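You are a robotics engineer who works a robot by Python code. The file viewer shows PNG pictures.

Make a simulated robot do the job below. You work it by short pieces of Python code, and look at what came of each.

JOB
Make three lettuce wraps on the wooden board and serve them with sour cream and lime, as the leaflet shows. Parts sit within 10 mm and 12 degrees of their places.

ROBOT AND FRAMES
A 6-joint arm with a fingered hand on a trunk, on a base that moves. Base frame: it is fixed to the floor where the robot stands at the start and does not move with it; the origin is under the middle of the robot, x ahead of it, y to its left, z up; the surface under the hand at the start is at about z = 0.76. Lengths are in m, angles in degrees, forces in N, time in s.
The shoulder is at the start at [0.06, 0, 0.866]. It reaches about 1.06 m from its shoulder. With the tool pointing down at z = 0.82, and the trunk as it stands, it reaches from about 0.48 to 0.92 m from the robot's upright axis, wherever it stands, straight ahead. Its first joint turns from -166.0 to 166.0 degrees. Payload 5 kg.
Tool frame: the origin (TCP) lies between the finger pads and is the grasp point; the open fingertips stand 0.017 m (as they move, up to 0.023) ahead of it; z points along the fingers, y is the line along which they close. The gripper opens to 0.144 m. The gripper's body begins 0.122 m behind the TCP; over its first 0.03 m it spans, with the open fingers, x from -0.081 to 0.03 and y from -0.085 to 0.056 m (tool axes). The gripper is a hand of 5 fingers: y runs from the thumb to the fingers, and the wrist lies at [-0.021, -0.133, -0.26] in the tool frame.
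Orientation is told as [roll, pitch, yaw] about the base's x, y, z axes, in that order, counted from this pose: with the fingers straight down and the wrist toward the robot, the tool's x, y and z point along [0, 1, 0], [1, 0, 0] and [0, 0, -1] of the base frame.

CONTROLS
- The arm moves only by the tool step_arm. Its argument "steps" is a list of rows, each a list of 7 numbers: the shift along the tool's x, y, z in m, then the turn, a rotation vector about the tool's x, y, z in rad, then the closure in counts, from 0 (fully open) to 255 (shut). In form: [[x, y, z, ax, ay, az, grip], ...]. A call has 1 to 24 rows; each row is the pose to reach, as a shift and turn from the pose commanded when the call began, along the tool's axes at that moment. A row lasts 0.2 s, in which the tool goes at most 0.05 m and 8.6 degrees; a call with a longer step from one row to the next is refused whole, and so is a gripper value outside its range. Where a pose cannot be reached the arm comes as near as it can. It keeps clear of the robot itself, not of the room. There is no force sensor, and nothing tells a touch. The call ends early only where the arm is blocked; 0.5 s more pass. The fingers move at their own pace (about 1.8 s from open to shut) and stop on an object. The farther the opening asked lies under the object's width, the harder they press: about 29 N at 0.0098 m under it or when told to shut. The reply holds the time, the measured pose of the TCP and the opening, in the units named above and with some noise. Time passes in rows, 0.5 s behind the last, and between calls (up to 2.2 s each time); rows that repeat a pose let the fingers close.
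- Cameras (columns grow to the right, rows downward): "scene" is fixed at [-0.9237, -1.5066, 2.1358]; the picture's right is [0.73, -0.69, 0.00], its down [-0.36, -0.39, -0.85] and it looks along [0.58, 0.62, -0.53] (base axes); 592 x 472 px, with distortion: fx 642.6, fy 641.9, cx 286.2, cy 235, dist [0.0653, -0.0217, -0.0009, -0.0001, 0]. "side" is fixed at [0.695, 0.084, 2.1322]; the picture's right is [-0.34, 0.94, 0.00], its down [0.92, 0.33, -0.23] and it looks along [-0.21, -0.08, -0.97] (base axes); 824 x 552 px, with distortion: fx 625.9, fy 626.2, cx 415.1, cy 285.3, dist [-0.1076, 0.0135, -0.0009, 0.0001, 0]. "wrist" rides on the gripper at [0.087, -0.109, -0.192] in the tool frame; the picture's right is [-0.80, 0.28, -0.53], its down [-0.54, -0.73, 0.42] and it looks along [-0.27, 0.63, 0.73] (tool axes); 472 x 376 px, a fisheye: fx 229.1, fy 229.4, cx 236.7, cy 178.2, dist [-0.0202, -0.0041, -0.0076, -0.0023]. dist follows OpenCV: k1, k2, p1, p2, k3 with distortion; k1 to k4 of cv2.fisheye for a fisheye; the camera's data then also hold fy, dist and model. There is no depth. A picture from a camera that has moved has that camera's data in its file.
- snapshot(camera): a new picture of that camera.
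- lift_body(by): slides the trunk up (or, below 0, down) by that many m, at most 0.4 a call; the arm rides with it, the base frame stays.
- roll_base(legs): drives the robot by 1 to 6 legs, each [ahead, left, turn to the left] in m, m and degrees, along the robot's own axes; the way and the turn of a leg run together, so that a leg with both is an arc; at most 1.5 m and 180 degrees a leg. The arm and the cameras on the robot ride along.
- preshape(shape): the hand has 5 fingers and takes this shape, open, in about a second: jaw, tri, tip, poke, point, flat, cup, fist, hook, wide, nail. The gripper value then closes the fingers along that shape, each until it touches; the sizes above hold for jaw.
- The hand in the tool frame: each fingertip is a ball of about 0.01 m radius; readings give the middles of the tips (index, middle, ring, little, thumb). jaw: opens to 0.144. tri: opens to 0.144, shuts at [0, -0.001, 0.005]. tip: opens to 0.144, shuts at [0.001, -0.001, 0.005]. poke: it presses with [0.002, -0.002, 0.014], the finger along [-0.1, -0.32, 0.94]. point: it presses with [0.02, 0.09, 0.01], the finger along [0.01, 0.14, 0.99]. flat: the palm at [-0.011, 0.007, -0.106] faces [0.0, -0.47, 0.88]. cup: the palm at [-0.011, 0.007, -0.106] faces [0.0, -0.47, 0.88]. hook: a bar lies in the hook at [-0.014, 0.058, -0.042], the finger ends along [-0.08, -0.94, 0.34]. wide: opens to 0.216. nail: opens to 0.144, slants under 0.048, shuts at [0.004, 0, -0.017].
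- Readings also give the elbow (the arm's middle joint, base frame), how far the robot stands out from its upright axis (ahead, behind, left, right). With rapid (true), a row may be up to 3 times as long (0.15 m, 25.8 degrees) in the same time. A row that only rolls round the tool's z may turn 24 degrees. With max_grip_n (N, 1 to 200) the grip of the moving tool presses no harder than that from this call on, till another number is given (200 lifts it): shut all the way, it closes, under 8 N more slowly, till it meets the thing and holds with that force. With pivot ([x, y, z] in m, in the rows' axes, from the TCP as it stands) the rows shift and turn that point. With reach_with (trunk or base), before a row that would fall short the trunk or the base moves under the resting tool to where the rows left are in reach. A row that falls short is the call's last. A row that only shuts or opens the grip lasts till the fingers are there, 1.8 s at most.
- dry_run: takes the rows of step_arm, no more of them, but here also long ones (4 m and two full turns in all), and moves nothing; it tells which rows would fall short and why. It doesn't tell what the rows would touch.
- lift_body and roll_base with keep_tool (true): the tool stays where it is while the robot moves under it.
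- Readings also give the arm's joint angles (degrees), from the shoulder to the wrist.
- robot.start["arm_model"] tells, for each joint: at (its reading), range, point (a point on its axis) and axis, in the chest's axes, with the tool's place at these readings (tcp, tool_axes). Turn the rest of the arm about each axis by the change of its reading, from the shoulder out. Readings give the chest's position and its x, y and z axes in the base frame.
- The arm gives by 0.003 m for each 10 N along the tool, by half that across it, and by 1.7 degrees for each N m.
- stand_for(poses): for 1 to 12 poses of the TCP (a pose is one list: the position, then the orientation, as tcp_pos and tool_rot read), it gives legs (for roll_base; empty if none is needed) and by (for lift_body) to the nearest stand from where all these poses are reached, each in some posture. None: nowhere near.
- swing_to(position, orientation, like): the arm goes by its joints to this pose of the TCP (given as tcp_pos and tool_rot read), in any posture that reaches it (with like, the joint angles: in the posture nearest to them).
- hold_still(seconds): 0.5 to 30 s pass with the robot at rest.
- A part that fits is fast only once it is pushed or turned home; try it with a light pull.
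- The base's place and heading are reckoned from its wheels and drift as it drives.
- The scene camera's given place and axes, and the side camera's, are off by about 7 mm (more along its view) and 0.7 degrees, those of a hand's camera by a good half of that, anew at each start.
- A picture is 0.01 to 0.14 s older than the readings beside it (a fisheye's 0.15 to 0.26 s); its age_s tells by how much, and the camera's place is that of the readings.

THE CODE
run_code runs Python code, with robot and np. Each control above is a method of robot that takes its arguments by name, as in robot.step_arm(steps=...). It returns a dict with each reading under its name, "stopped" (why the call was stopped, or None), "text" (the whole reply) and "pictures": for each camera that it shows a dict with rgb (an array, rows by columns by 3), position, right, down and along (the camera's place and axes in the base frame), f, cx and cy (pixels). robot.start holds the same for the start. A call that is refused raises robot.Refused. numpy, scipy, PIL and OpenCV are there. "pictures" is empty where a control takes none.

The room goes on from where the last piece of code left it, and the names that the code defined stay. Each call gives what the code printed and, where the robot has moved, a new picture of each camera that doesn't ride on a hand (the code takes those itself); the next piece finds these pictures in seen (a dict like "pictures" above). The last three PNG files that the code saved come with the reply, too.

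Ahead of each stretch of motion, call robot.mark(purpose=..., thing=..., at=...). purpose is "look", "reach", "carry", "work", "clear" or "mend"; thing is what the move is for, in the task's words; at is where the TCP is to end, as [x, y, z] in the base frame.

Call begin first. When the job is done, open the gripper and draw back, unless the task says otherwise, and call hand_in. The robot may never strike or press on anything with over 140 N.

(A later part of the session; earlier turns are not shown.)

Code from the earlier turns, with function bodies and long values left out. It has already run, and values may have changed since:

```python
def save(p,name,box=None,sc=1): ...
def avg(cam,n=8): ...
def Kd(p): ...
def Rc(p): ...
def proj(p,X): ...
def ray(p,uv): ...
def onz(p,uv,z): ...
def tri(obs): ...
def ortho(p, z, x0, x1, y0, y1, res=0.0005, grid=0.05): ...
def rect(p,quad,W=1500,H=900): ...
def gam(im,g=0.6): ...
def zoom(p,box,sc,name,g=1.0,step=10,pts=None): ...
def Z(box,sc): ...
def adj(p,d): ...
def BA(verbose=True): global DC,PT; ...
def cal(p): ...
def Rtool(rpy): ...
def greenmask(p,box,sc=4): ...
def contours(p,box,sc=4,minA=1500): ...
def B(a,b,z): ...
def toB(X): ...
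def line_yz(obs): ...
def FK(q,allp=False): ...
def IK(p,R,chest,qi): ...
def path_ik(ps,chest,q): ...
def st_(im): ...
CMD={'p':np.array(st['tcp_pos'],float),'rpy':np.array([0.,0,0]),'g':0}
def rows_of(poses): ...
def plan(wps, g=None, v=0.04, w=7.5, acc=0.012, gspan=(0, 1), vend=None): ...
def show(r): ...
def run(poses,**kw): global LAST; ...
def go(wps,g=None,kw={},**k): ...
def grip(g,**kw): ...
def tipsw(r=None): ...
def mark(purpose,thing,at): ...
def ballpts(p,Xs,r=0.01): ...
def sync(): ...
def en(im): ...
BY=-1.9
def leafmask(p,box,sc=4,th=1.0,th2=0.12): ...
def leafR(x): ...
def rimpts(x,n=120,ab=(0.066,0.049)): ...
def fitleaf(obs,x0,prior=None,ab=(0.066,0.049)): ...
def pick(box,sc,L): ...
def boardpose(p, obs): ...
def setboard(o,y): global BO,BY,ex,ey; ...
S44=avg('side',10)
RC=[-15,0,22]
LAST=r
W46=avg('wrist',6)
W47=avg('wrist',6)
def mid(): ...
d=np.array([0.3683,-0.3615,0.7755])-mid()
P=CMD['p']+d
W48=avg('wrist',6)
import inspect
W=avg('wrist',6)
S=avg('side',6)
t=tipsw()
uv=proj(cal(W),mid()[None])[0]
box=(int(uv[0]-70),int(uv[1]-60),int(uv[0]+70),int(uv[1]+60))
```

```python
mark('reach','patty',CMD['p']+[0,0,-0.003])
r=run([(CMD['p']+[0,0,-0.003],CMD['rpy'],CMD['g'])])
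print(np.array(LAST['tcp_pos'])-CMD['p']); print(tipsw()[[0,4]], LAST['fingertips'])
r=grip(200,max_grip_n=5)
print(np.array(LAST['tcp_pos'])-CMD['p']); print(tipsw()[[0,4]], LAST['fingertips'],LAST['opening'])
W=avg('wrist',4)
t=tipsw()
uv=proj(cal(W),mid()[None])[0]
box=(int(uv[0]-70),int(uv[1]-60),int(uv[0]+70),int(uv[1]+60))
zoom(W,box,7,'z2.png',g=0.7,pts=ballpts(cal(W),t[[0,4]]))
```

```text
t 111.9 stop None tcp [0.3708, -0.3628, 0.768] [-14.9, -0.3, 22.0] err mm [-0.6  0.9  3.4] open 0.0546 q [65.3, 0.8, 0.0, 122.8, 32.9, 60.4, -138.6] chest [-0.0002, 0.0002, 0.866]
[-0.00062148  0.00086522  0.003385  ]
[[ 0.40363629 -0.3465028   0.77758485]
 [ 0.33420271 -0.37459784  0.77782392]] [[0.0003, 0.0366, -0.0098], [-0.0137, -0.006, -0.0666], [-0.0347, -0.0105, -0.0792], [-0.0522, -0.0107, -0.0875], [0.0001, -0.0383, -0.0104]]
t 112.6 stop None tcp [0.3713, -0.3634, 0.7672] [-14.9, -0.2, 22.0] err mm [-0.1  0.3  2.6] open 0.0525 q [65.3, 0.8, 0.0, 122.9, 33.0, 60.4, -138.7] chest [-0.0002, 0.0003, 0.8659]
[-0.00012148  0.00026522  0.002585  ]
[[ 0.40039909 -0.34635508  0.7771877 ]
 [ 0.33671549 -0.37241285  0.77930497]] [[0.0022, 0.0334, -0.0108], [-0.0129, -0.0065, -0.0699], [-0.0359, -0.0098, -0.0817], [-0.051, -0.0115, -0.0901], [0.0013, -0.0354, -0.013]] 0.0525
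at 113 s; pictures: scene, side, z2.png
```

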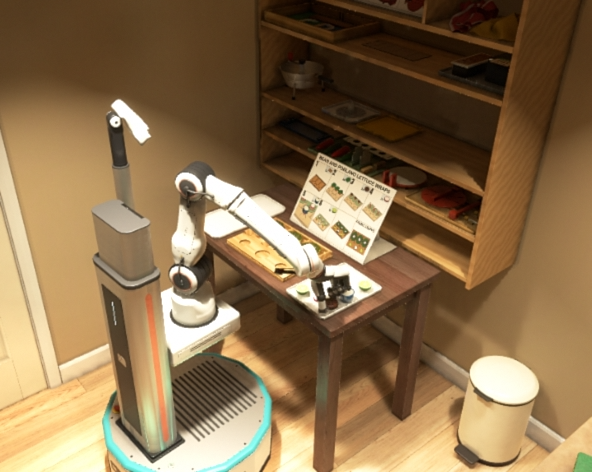

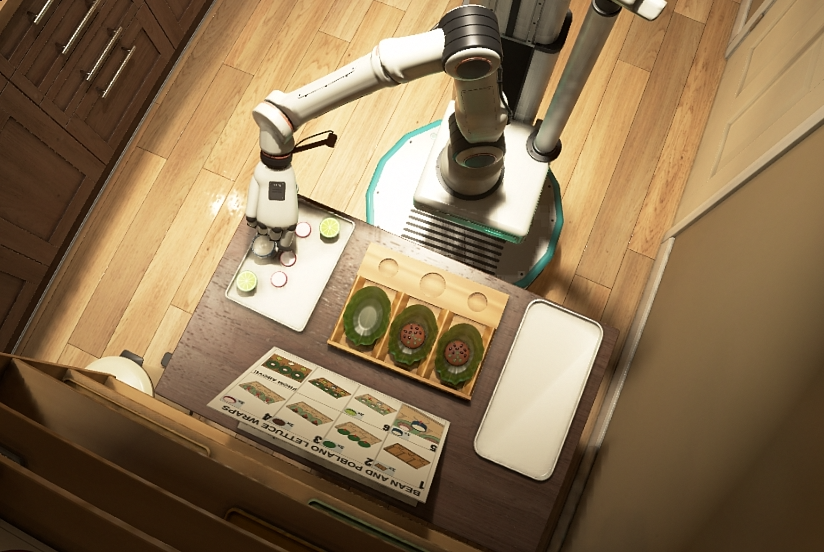

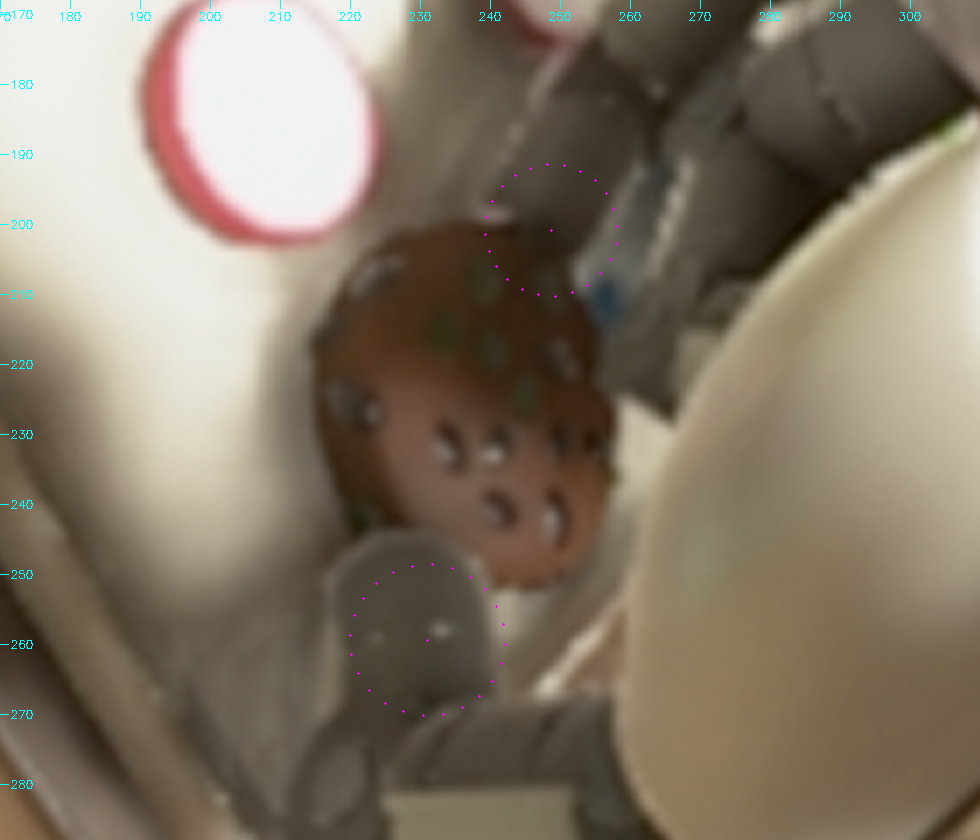

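```python
p0=CMD['p'].copy()
mark('carry','patty',[0.5125,-0.0945,0.785])
run([(p0+[0,0,z],CMD['rpy'],200) for z in (0.004,0.010,0.018,0.026,0.036,0.046)])
print(tipsw()[[0,4]], LAST['fingertips'],LAST['opening'])
W=avg('wrist',4)
t=tipsw()
uv=proj(cal(W),mid()[None])[0]
box=(int(uv[0]-70),int(uv[1]-60),int(uv[0]+70),int(uv[1]+60))
zoom(W,box,7,'z2.png',g=0.7,pts=ballpts(cal(W),t[[0,4]]))
save(W,'z1.png',sc=2)
```

```text
t 114.3 stop None tcp [0.3719, -0.3638, 0.8111] [-14.8, 0.1, 21.9] err mm [ 0.5 -0.1  0.5] open 0.0511 q [65.3, -2.2, 0.0, 119.4, 27.7, 65.6, -134.3] chest [-0.0001, 0.0001, 0.8658]
[[ 0.40217649 -0.34763305  0.82350699]
 [ 0.33663873 -0.37200306  0.82469605]] [[0.0004, 0.0341, -0.013], [-0.0126, -0.0036, -0.0812], [-0.0355, -0.0071, -0.091], [-0.0518, -0.0082, -0.0978], [0.0019, -0.0358, -0.0145]] 0.0511
at 114 s; pictures: scene, side, z2.png, z1.png
```

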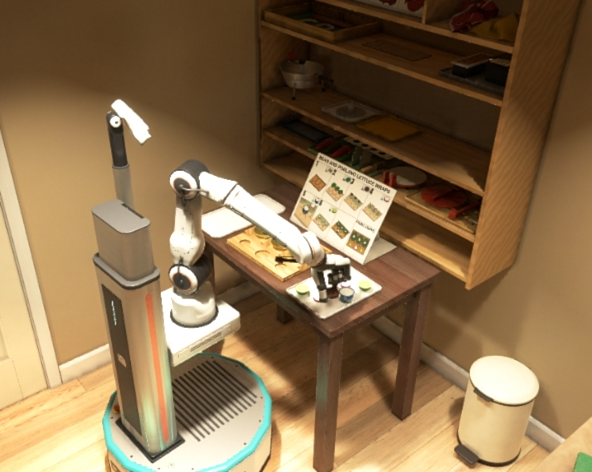

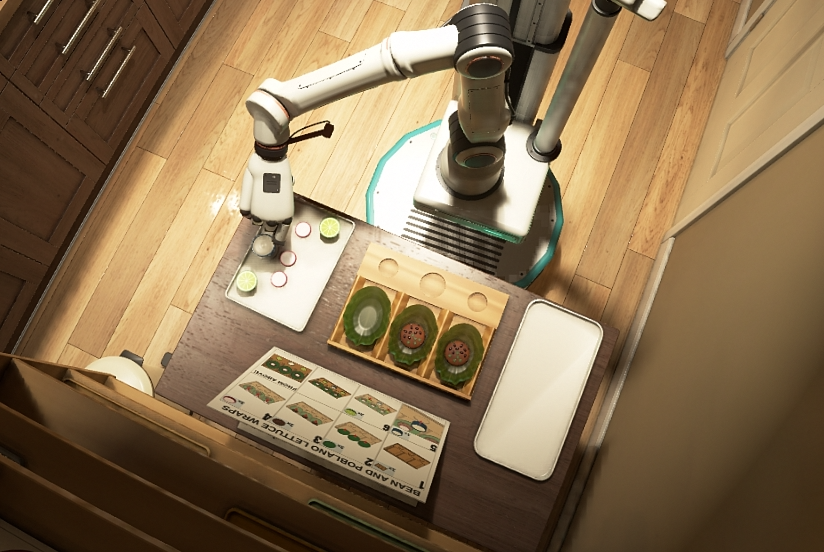

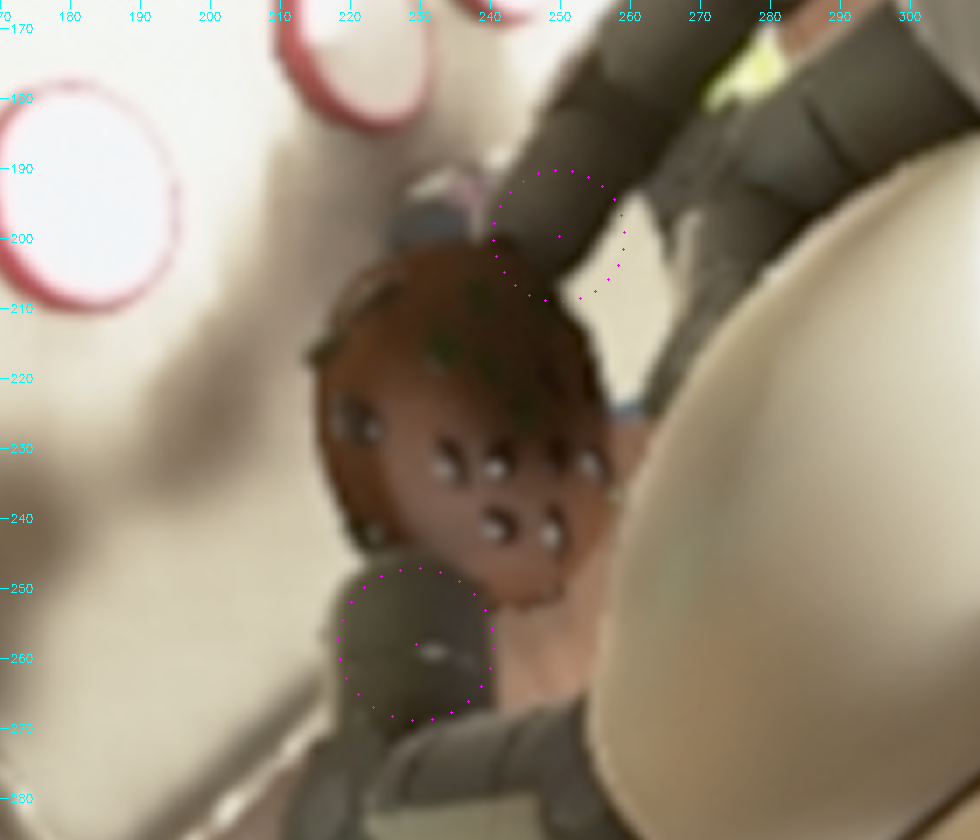

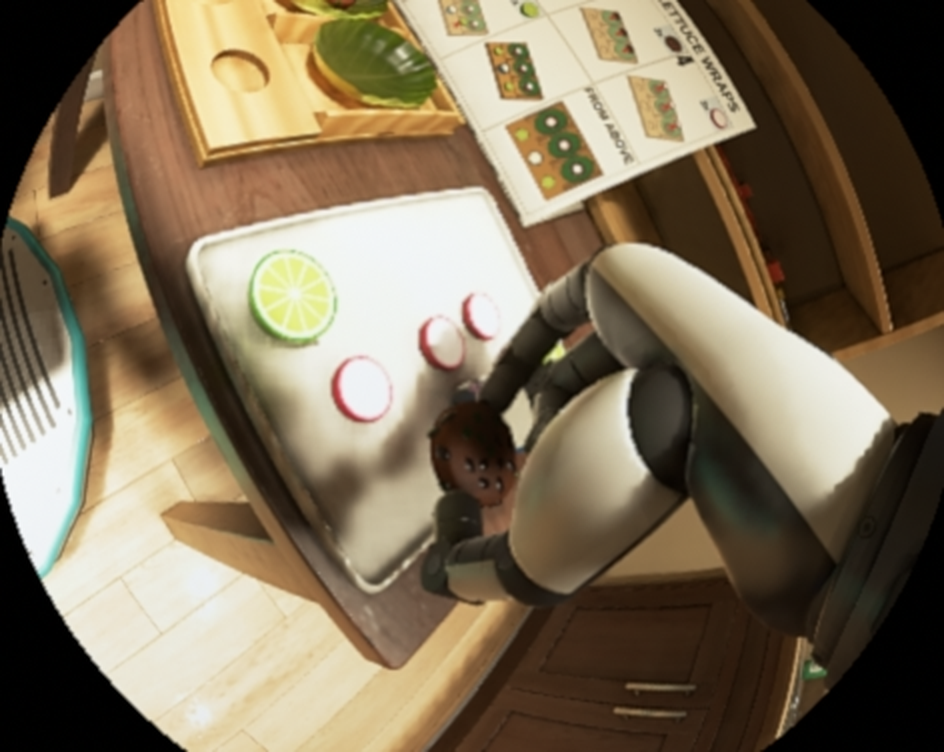

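```python
Wc=cal(W); R=Rtool(LAST['tool_rot']); P=np.array(LAST['tcp_pos'])
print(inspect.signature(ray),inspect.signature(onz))
def totool(X): return (np.array(X)-P)@R
for z in (0.815,0.818,0.821):
    X=onz(Wc,np.array([[236.5,226.5]]),z); print(z,X,X-P)
d=ray(Wc,np.array([[218,287.],[229,258],[260,291]]))
o=totool(Wc['position']); 
for dd in np.atleast_2d(d):
    dt=dd@R
    for x in (0.002,-0.003):
        s=(x-o[0])/dt[0]; print(x,o+s*dt)
S=avg('side',6)
save(gam(ortho(cal(S),0.793,0.35,0.62,-0.17,0.2,0.0003),0.9),'z2.png')
```

```text
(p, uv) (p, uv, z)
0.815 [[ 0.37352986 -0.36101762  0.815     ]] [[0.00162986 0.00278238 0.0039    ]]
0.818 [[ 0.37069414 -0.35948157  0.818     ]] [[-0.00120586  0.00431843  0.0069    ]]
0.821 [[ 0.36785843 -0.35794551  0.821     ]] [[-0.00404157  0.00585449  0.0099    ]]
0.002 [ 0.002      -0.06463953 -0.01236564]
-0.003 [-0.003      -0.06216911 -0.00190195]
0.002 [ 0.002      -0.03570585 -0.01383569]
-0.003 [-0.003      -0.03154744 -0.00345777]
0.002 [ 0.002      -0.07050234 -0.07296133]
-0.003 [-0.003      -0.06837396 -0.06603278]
at 114 s; pictures: z2.png
```

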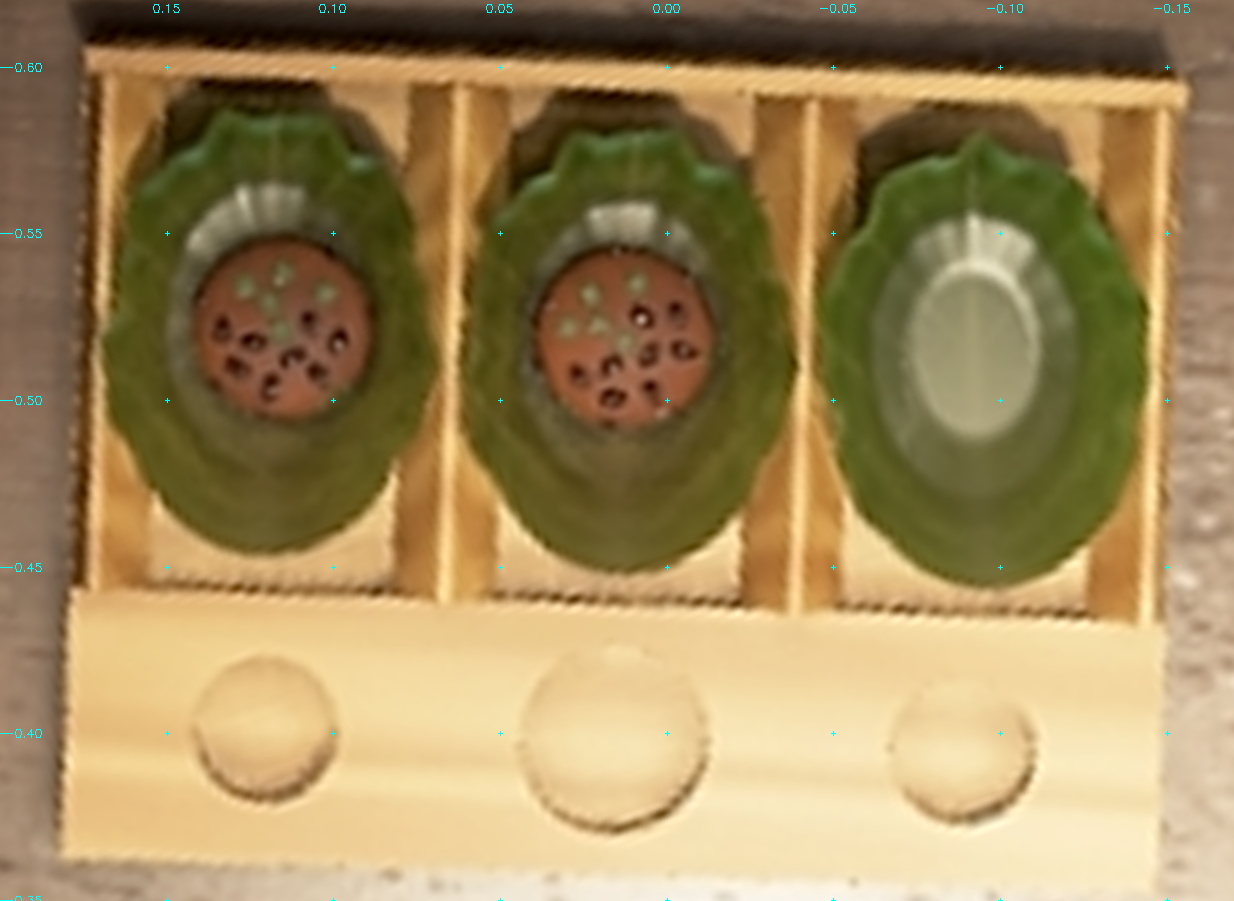

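```python
Sc=avg('scene',24); Scc=cal(Sc)
t=tipsw()
uv=proj(Scc,mid()[None])[0]; print(uv)
cands=np.array([P+R@np.array(a) for a in [(0.002,-0.0646,-0.0124),(0.01,-0.0686,-0.029),(0.002,-0.0705,-0.073)]])
box=(int(uv[0]-35),int(uv[1]-45),int(uv[0]+35),int(uv[1]+25))
zoom(Sc,box,13,'z1.png',g=0.55,pts=np.r_[proj(Scc,t[[0,4]]),proj(Scc,cands)])
W=avg('wrist',10)
zoom(W,(195,230,315,320),8,'z2.png',g=0.6,pts=ballpts(cal(W),t[[4]]))
```

```text
[330.1367294  291.13112068]
at 114 s; pictures: z1.png, z2.png
```

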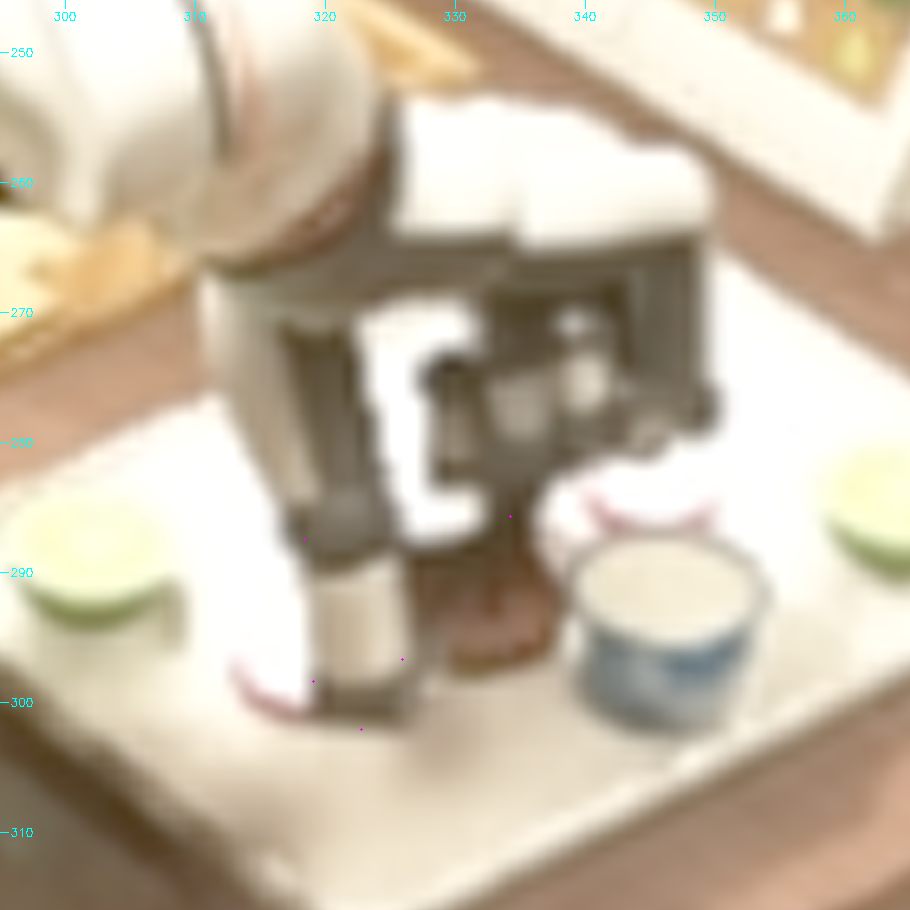

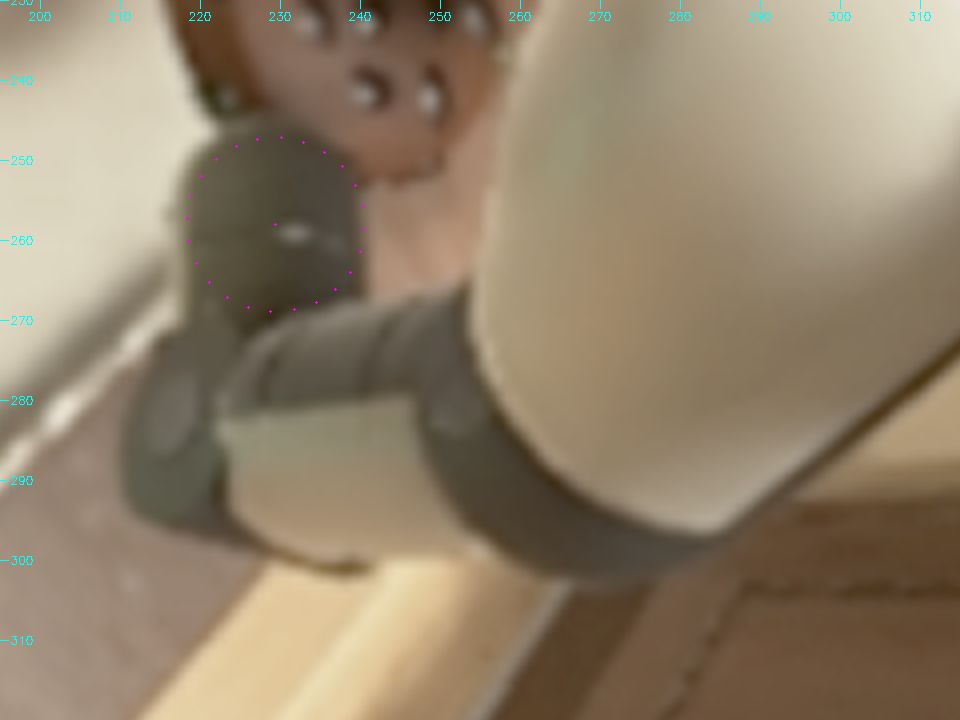

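```python
off_t=R.T@np.array([-0.002,0.004,0.005])   # patty centre in tool axes
RPL=[-15,6,BY]
tgt=np.array([0.5135,-0.0947,0.7885])
pPl=tgt-Rtool(RPL)@off_t; print(pPl)
hov=pPl+[0,0,0.030]
poses=plan([(np.array([0.385,-0.335,0.835]),[-15,1,19]),(np.array([0.49,-0.14,0.845]),[-15,5,1]),(hov,RPL)],v=0.04,acc=0.010)
print(len(poses)); print(robot.dry_run(steps=rows_of(poses+[(pPl,RPL,200)]))['text'])
```

```text
[ 0.51320781 -0.09916773  0.7835046 ]
12
every row is in reach
fingertips at the last pose, as now bent (base frame): [[0.55, -0.097, 0.792], [0.52, -0.092, 0.865], [0.518, -0.11, 0.881], [0.518, -0.125, 0.892], [0.481, -0.093, 0.801]]
at 114 s; pictures: scene, side
```

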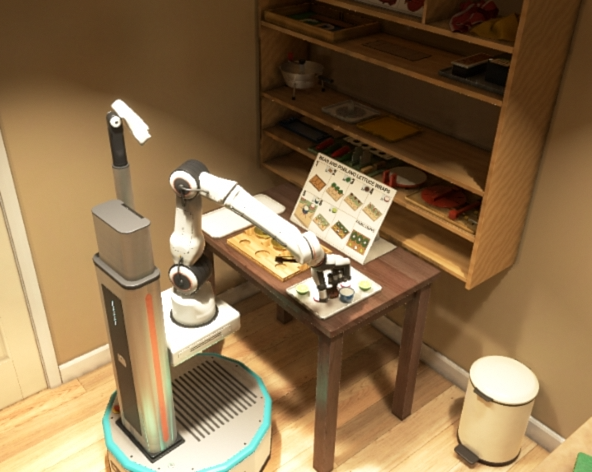

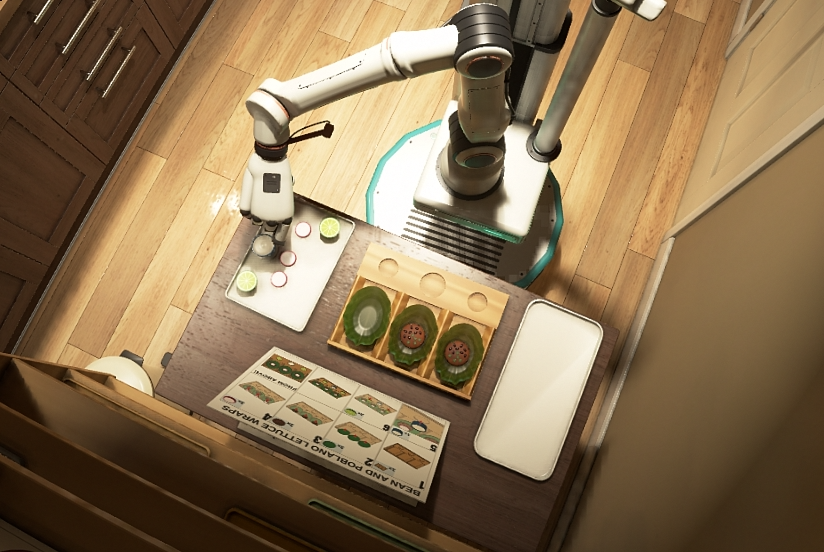

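```python
run(poses)
W=avg('wrist',6); Wc=cal(W)
t=tipsw(); print(t[[0,4]],LAST['opening'])
uv=proj(Wc,mid()[None])[0]
box=(int(uv[0]-100),int(uv[1]-85),int(uv[0]+60),int(uv[1]+85))
th=np.linspace(0,2*np.pi,40)
el=np.c_[0.512+0.068*np.cos(th),-0.0945+0.049*np.sin(th),np.full(40,0.795)]
zoom(W,box,6,'z2.png',g=0.7,pts=np.r_[ballpts(Wc,t[[0,4]]),proj(Wc,el)])
save(W,'z1.png',sc=2)
```

```text
t 117.7 stop None tcp [0.5164, -0.0989, 0.8145] [-14.8, 6.3, -1.7] err mm [3.2 0.3 1. ] open 0.0511 q [8.1, -11.8, 0.0, 126.6, -25.6, 38.8, -11.3] chest [0.0002, 0.0007, 0.8659]
[[ 0.55175654 -0.0962402   0.8231493 ]
 [ 0.48248068 -0.09234993  0.83188035]] 0.0511
at 118 s; pictures: scene, side, z2.png, z1.png
```

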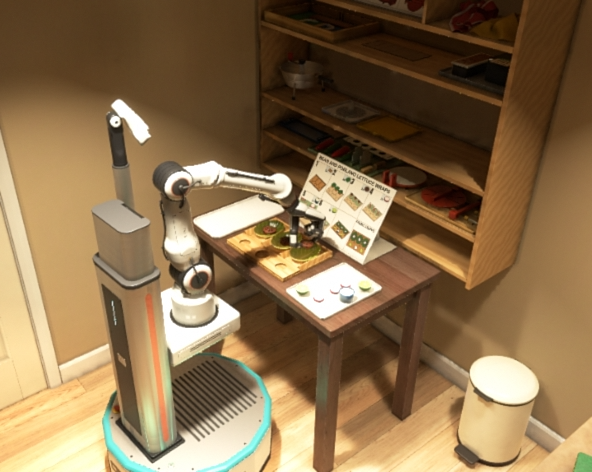

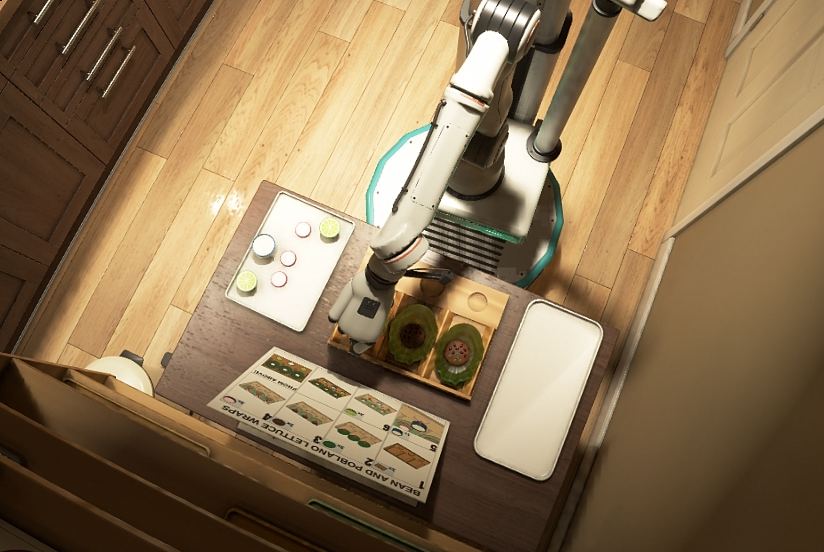

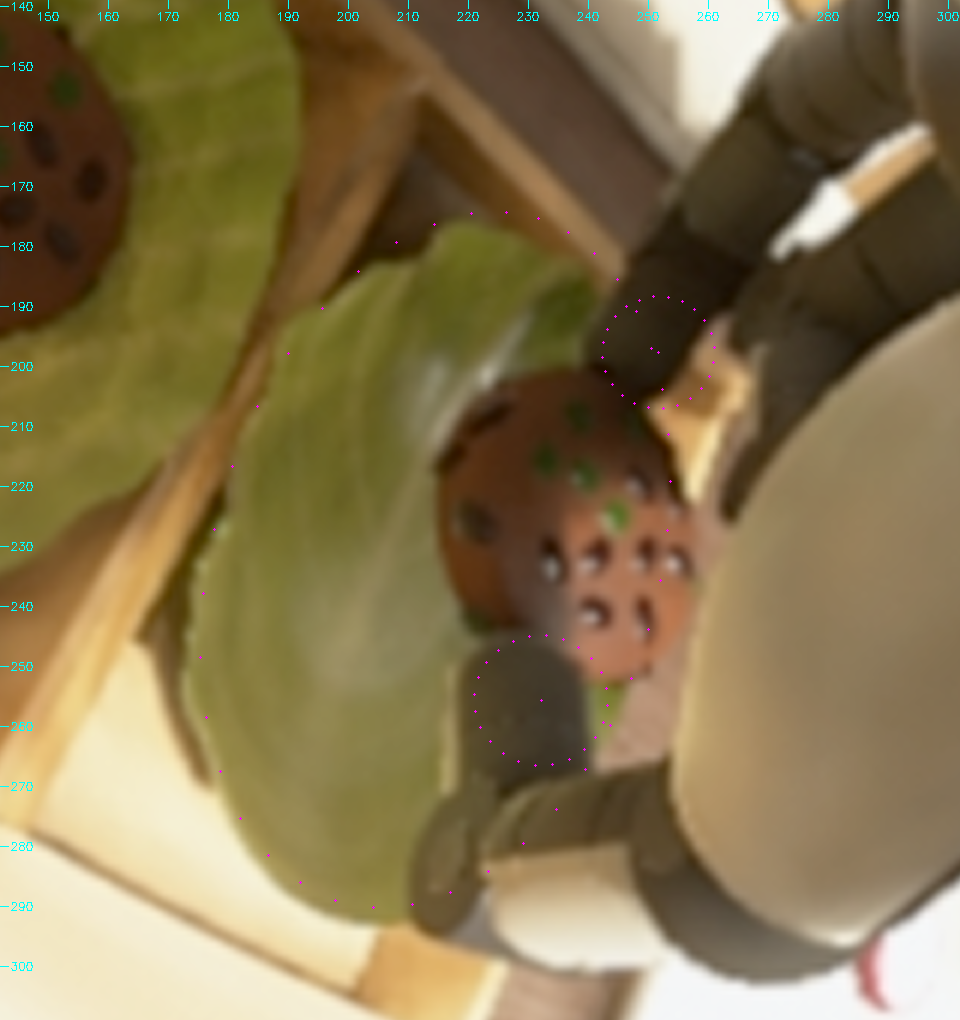

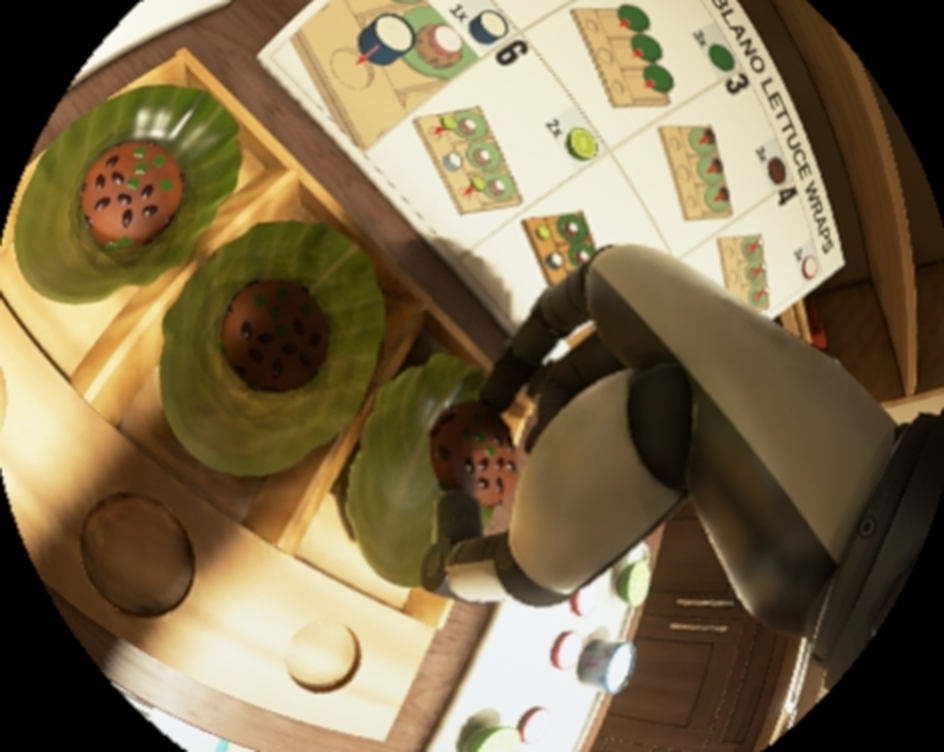

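```python
S_tray=avg('side',10)
sync()
pPl2=np.array([0.5122,-0.0987,0.7845])
mark('carry','patty',pPl2)
go([(pPl2+[0,0,0.012],RPL),(pPl2,RPL)],v=0.012,acc=0.005,vend=0.002)
W=avg('wrist',6); Wc=cal(W)
t=tipsw(); print(t[[0,4]],LAST['opening'])
zoom(W,box,6,'z2.png',g=0.7,pts=np.r_[ballpts(Wc,t[[0,4]]),proj(Wc,el)])
```

```text
t 119.4 stop None tcp [0.511, -0.0998, 0.7868] [-15.2, 5.4, -2.3] err mm [-1.2 -1.1  2.3] open 0.0505 q [8.0, -11.0, 0.0, 130.1, -27.5, 33.4, -5.8] chest [0.0004, 0.0006, 0.866]
[[ 0.5460845  -0.09519138  0.79653902]
 [ 0.47628853 -0.0933885   0.80289057]] 0.0505
at 121 s; pictures: scene, side, z2.png
```

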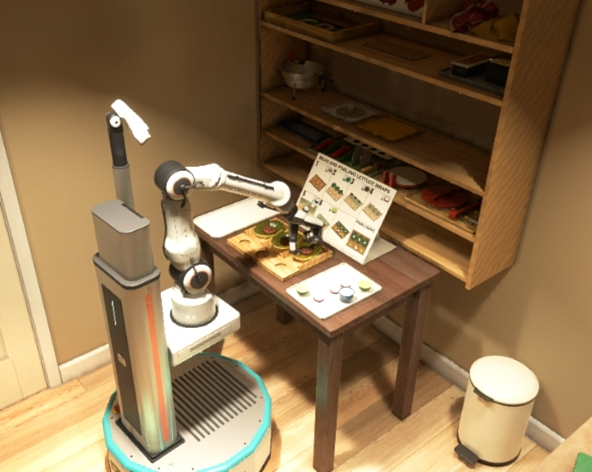

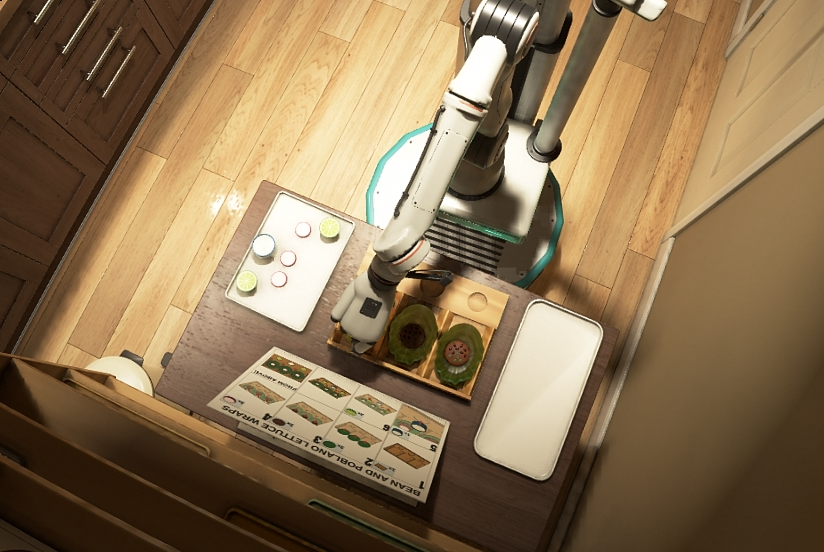

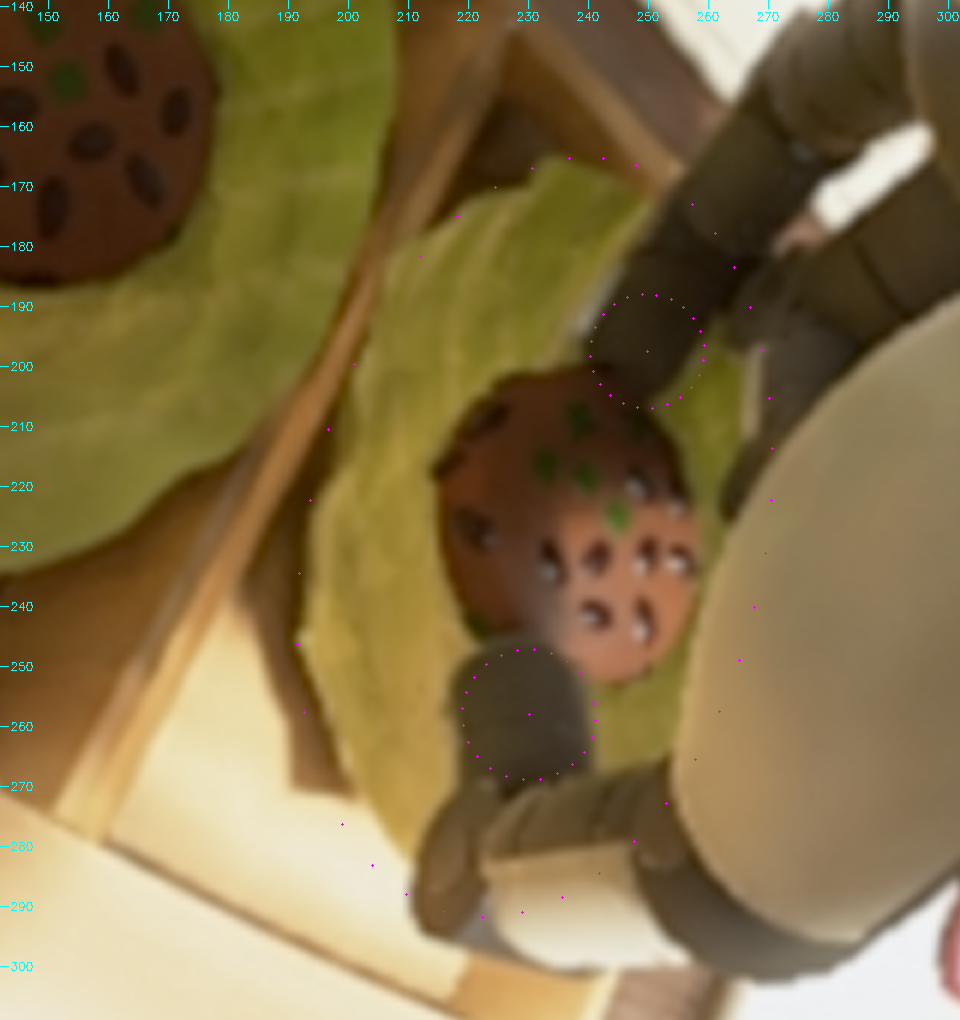

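```python
print(robot.start['arm_model'])
St=cal(S_tray)
save(gam(ortho(St,0.770,0.29,0.61,-0.43,-0.18,0.0003),1.6),'z1.png')
```

```text
{'at': [-20.5, -17.92, 0.0, 96.0, -35.75, 79.51, -0.8], 'range': [[-164.0, 164.0], [-84.0, 118.0], [0.0, 0.0], [2.0, 147.0], [-164.0, 164.0], [-164.0, 164.0], [-172.0, 172.0]], 'point': [[0.0598, -0.0004, -0.1714], [0.0598, -0.0005, 0.0003], [0.0291, -0.012, 0.1012], [-0.0074, -0.0258, 0.3488], [0.1054, 0.0163, 0.4143], [0.361, 0.1119, 0.472], [0.4031, 0.1119, 0.4161]], 'axis': [[0.0003, 0.0006, -1.0], [-0.3502, 0.9367, 0.0005], [0.0, 0.0, 0.0], [-0.3502, 0.9367, 0.0005], [0.9164, 0.3425, 0.2069], [0.3102, 0.8664, -0.3912], [0.6018, 0.0012, -0.7986]], 'slides': [False, False, False, False, False, False, False], 'tcp': [0.4943, 0.1335, 0.2119], 'tool_axes': [[-0.0005, 1.0, 0.0011], [1.0, 0.0005, 0.0], [0.0, 0.0011, -1.0]]}
at 121 s; pictures: z1.png
```

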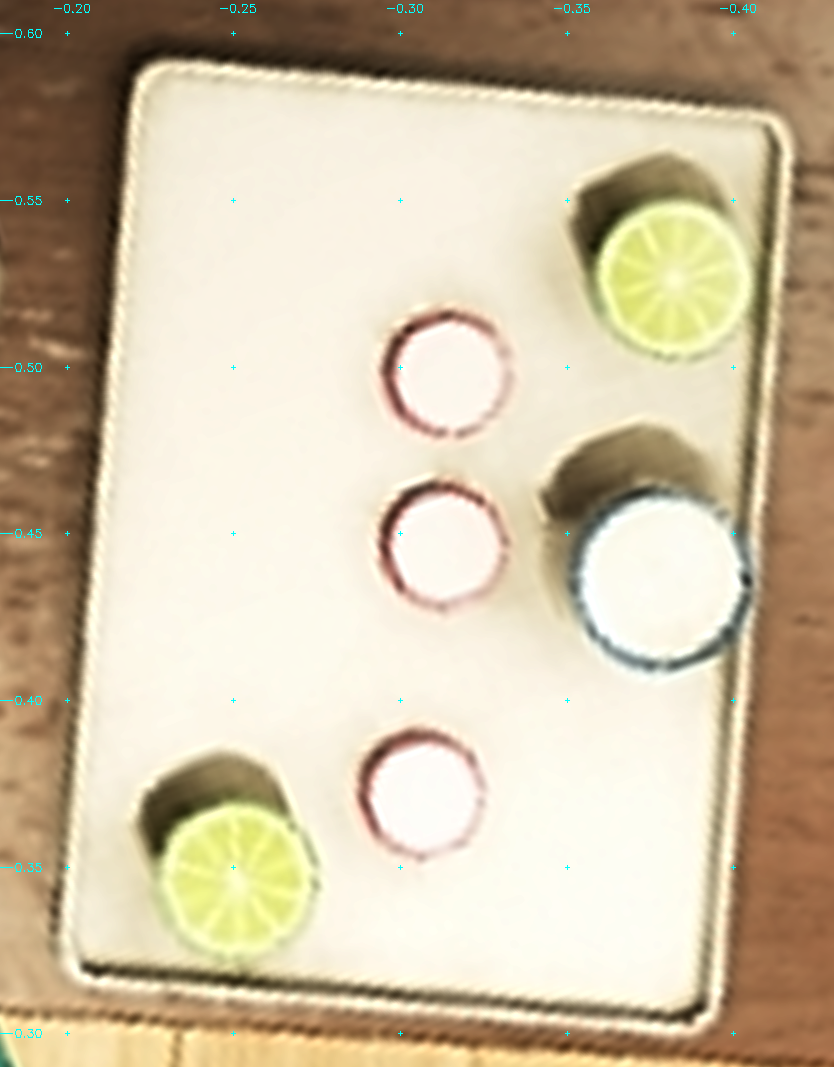

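```python
ch=np.array(LAST['chest position']); qn=np.array(LAST['joint angles'])
def chain(L,q=None,ch_=None):
    q=np.array(LAST['joint angles']) if q is None else q
    c=np.array(LAST['chest position']) if ch_ is None else ch_
    p0=CMD['p'];r0=CMD['rpy']
    for name,p,r in L:
        p=np.array(p,float); r=np.array(r if np.ndim(r) else [0,0,r],float); mm=999
        for s in np.linspace(0,1,9)[1:]:
            q,e,m=IK(p0+(p-p0)*s,Rtool(r0+(r-r0)*s),c,q); mm=min(mm,m)
        print('%-10s'%name,np.round(r),np.round(q),'err %.4f mar %.0f min %.0f'%(e,m,mm)); p0=p;r0=r
chain([('r3',(0.497,-0.315,0.765),-100),('pl R',(0.513,-0.095,0.795),-90),('r1',(0.371,-0.307,0.765),-118),('pl M',(0.518,0.0125,0.795),-75),('r2',(0.446,-0.313,0.765),-38),('pl L',(0.521,0.115,0.795),-30),('cup',(0.44,-0.37,0.79),0),('rec M',(0.394,0.0155,0.80),-70),('L1',(0.35,-0.247,0.785),-100),('rec R',(0.391,-0.09,0.795),-100),('L2',(0.528,-0.376,0.785),-10),('rec L',(0.3976,0.1215,0.795),-50)])
```

```text
r3         [   0.    0. -100.] [ 22.  11.   0. 111. -63.  68.  83.] err 0.0000 mar 36 min 18
pl R       [  0.   0. -90.] [ -5.   3.   0. 116. -64.  83.  88.] err 0.0000 mar 31 min 30
r1         [   0.    0. -118.] [ 27.  -1.   0. 124. -63.  76.  91.] err 0.0000 mar 23 min 22
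pl M       [  0.   0. -75.] [-19.   1.   0. 118. -64.  82.  87.] err 0.0000 mar 29 min 20
r2         [  0.   0. -38.] [ 43.  -6.   0. 130.   3.  22. -18.] err 0.0000 mar 17 min 12
pl L       [  0.   0. -30.] [-26.  -7.   0. 126. -58.  55.  68.] err 0.0000 mar 21 min 9
cup        [0. 0. 0.] [ 58.   7.   0. 111.  28.  56. -98.] err 0.0000 mar 36 min 10
rec M      [  0.   0. -70.] [-26. -20.   0. 137. -64.  86.  87.] err 0.0000 mar 10 min 2
L1         [   0.    0. -100.] [ 21. -16.   0. 136. -63.  71.  82.] err 0.0000 mar 11 min 6
rec R      [   0.    0. -100.] [ -8. -13.   0. 132. -63.  92.  94.] err 0.0000 mar 15 min 10
L2         [  0.   0. -10.] [ 48.  13.   0. 104.  26.  44. -75.] err 0.0000 mar 43 min 12
rec L      [  0.   0. -50.] [-42. -17.   0. 135. -63.  81.  86.] err 0.0000 mar 12 min 4
at 121 s; pictures: none, as the robot has not moved
```

```python
p0=CMD['p'].copy()
mark('clear','patty',p0+[0,0,0.04])
run([(p0+[0,0,0.002],RPL,165),(p0+[0,0,0.005],RPL,154),(p0+[0,0,0.009],RPL,152),(p0+[0,0,0.018],RPL,152)])
r3=np.array([0.4974,-0.3146])
hov=np.r_[r3,0.792]
mark('reach','radish slice',np.r_[r3,0.761])
go([(p0+[0,-0.004,0.05],[-13,5,-8]),(np.array([0.503,-0.22,0.85]),[-5,1,-60]),(np.r_[r3+[0,0.005],0.825],[0,0,-96]),(hov,[0,0,-100])],g=172,gspan=(0.25,0.7),v=0.045,w=8,acc=0.014)
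W=avg('wrist',8); Wc=cal(W); S=avg('side',8)
t=tipsw(); print(t[[0,4]],LAST['opening'],LAST['fingertips'])
uv=proj(Wc,mid()[None])[0]
box=(int(uv[0]-80),int(uv[1]-60),int(uv[0]+60),int(uv[1]+70))
circ=lambda c,r,z: np.c_[c[0]+r*np.cos(th),c[1]+r*np.sin(th),np.full(len(th),z)]
zoom(W,box,7,'z1.png',g=1.0,pts=np.r_[ballpts(Wc,t[[0,4]]),proj(Wc,circ(r3,0.0185,0.772))])
save(gam(ortho(cal(S),0.793,0.35,0.62,-0.17,0.2,0.0003),0.9),'z2.png')
save(W,'z3.png',sc=2)
```

```text
t 122.0 stop None tcp [0.5117, -0.0994, 0.8006] [-15.2, 5.9, -2.5] err mm [-0.5 -0.7 -1.9] open 0.0586 q [7.8, -11.8, 0.0, 128.7, -27.1, 36.4, -8.0] chest [0.0006, 0.0005, 0.8659]
t 125.7 stop None tcp [0.4941, -0.3157, 0.7911] [0.5, 0.0, -100.4] err mm [-3.3 -1.1 -0.9] open 0.0448 q [22.5, 8.4, 0.0, 109.7, -61.9, 71.1, 79.5] chest [0.0008, 0.0001, 0.866]
[[ 0.49043428 -0.34878175  0.80642123]
 [ 0.50206153 -0.28147494  0.80801506]] 0.0448 [[0.0025, 0.0332, -0.0153], [-0.0129, -0.0054, -0.0668], [-0.0355, -0.0102, -0.0794], [-0.0514, -0.0112, -0.0884], [0.0018, -0.0351, -0.0169]]
at 126 s; pictures: scene, side, z1.png, z2.png, z3.png
```

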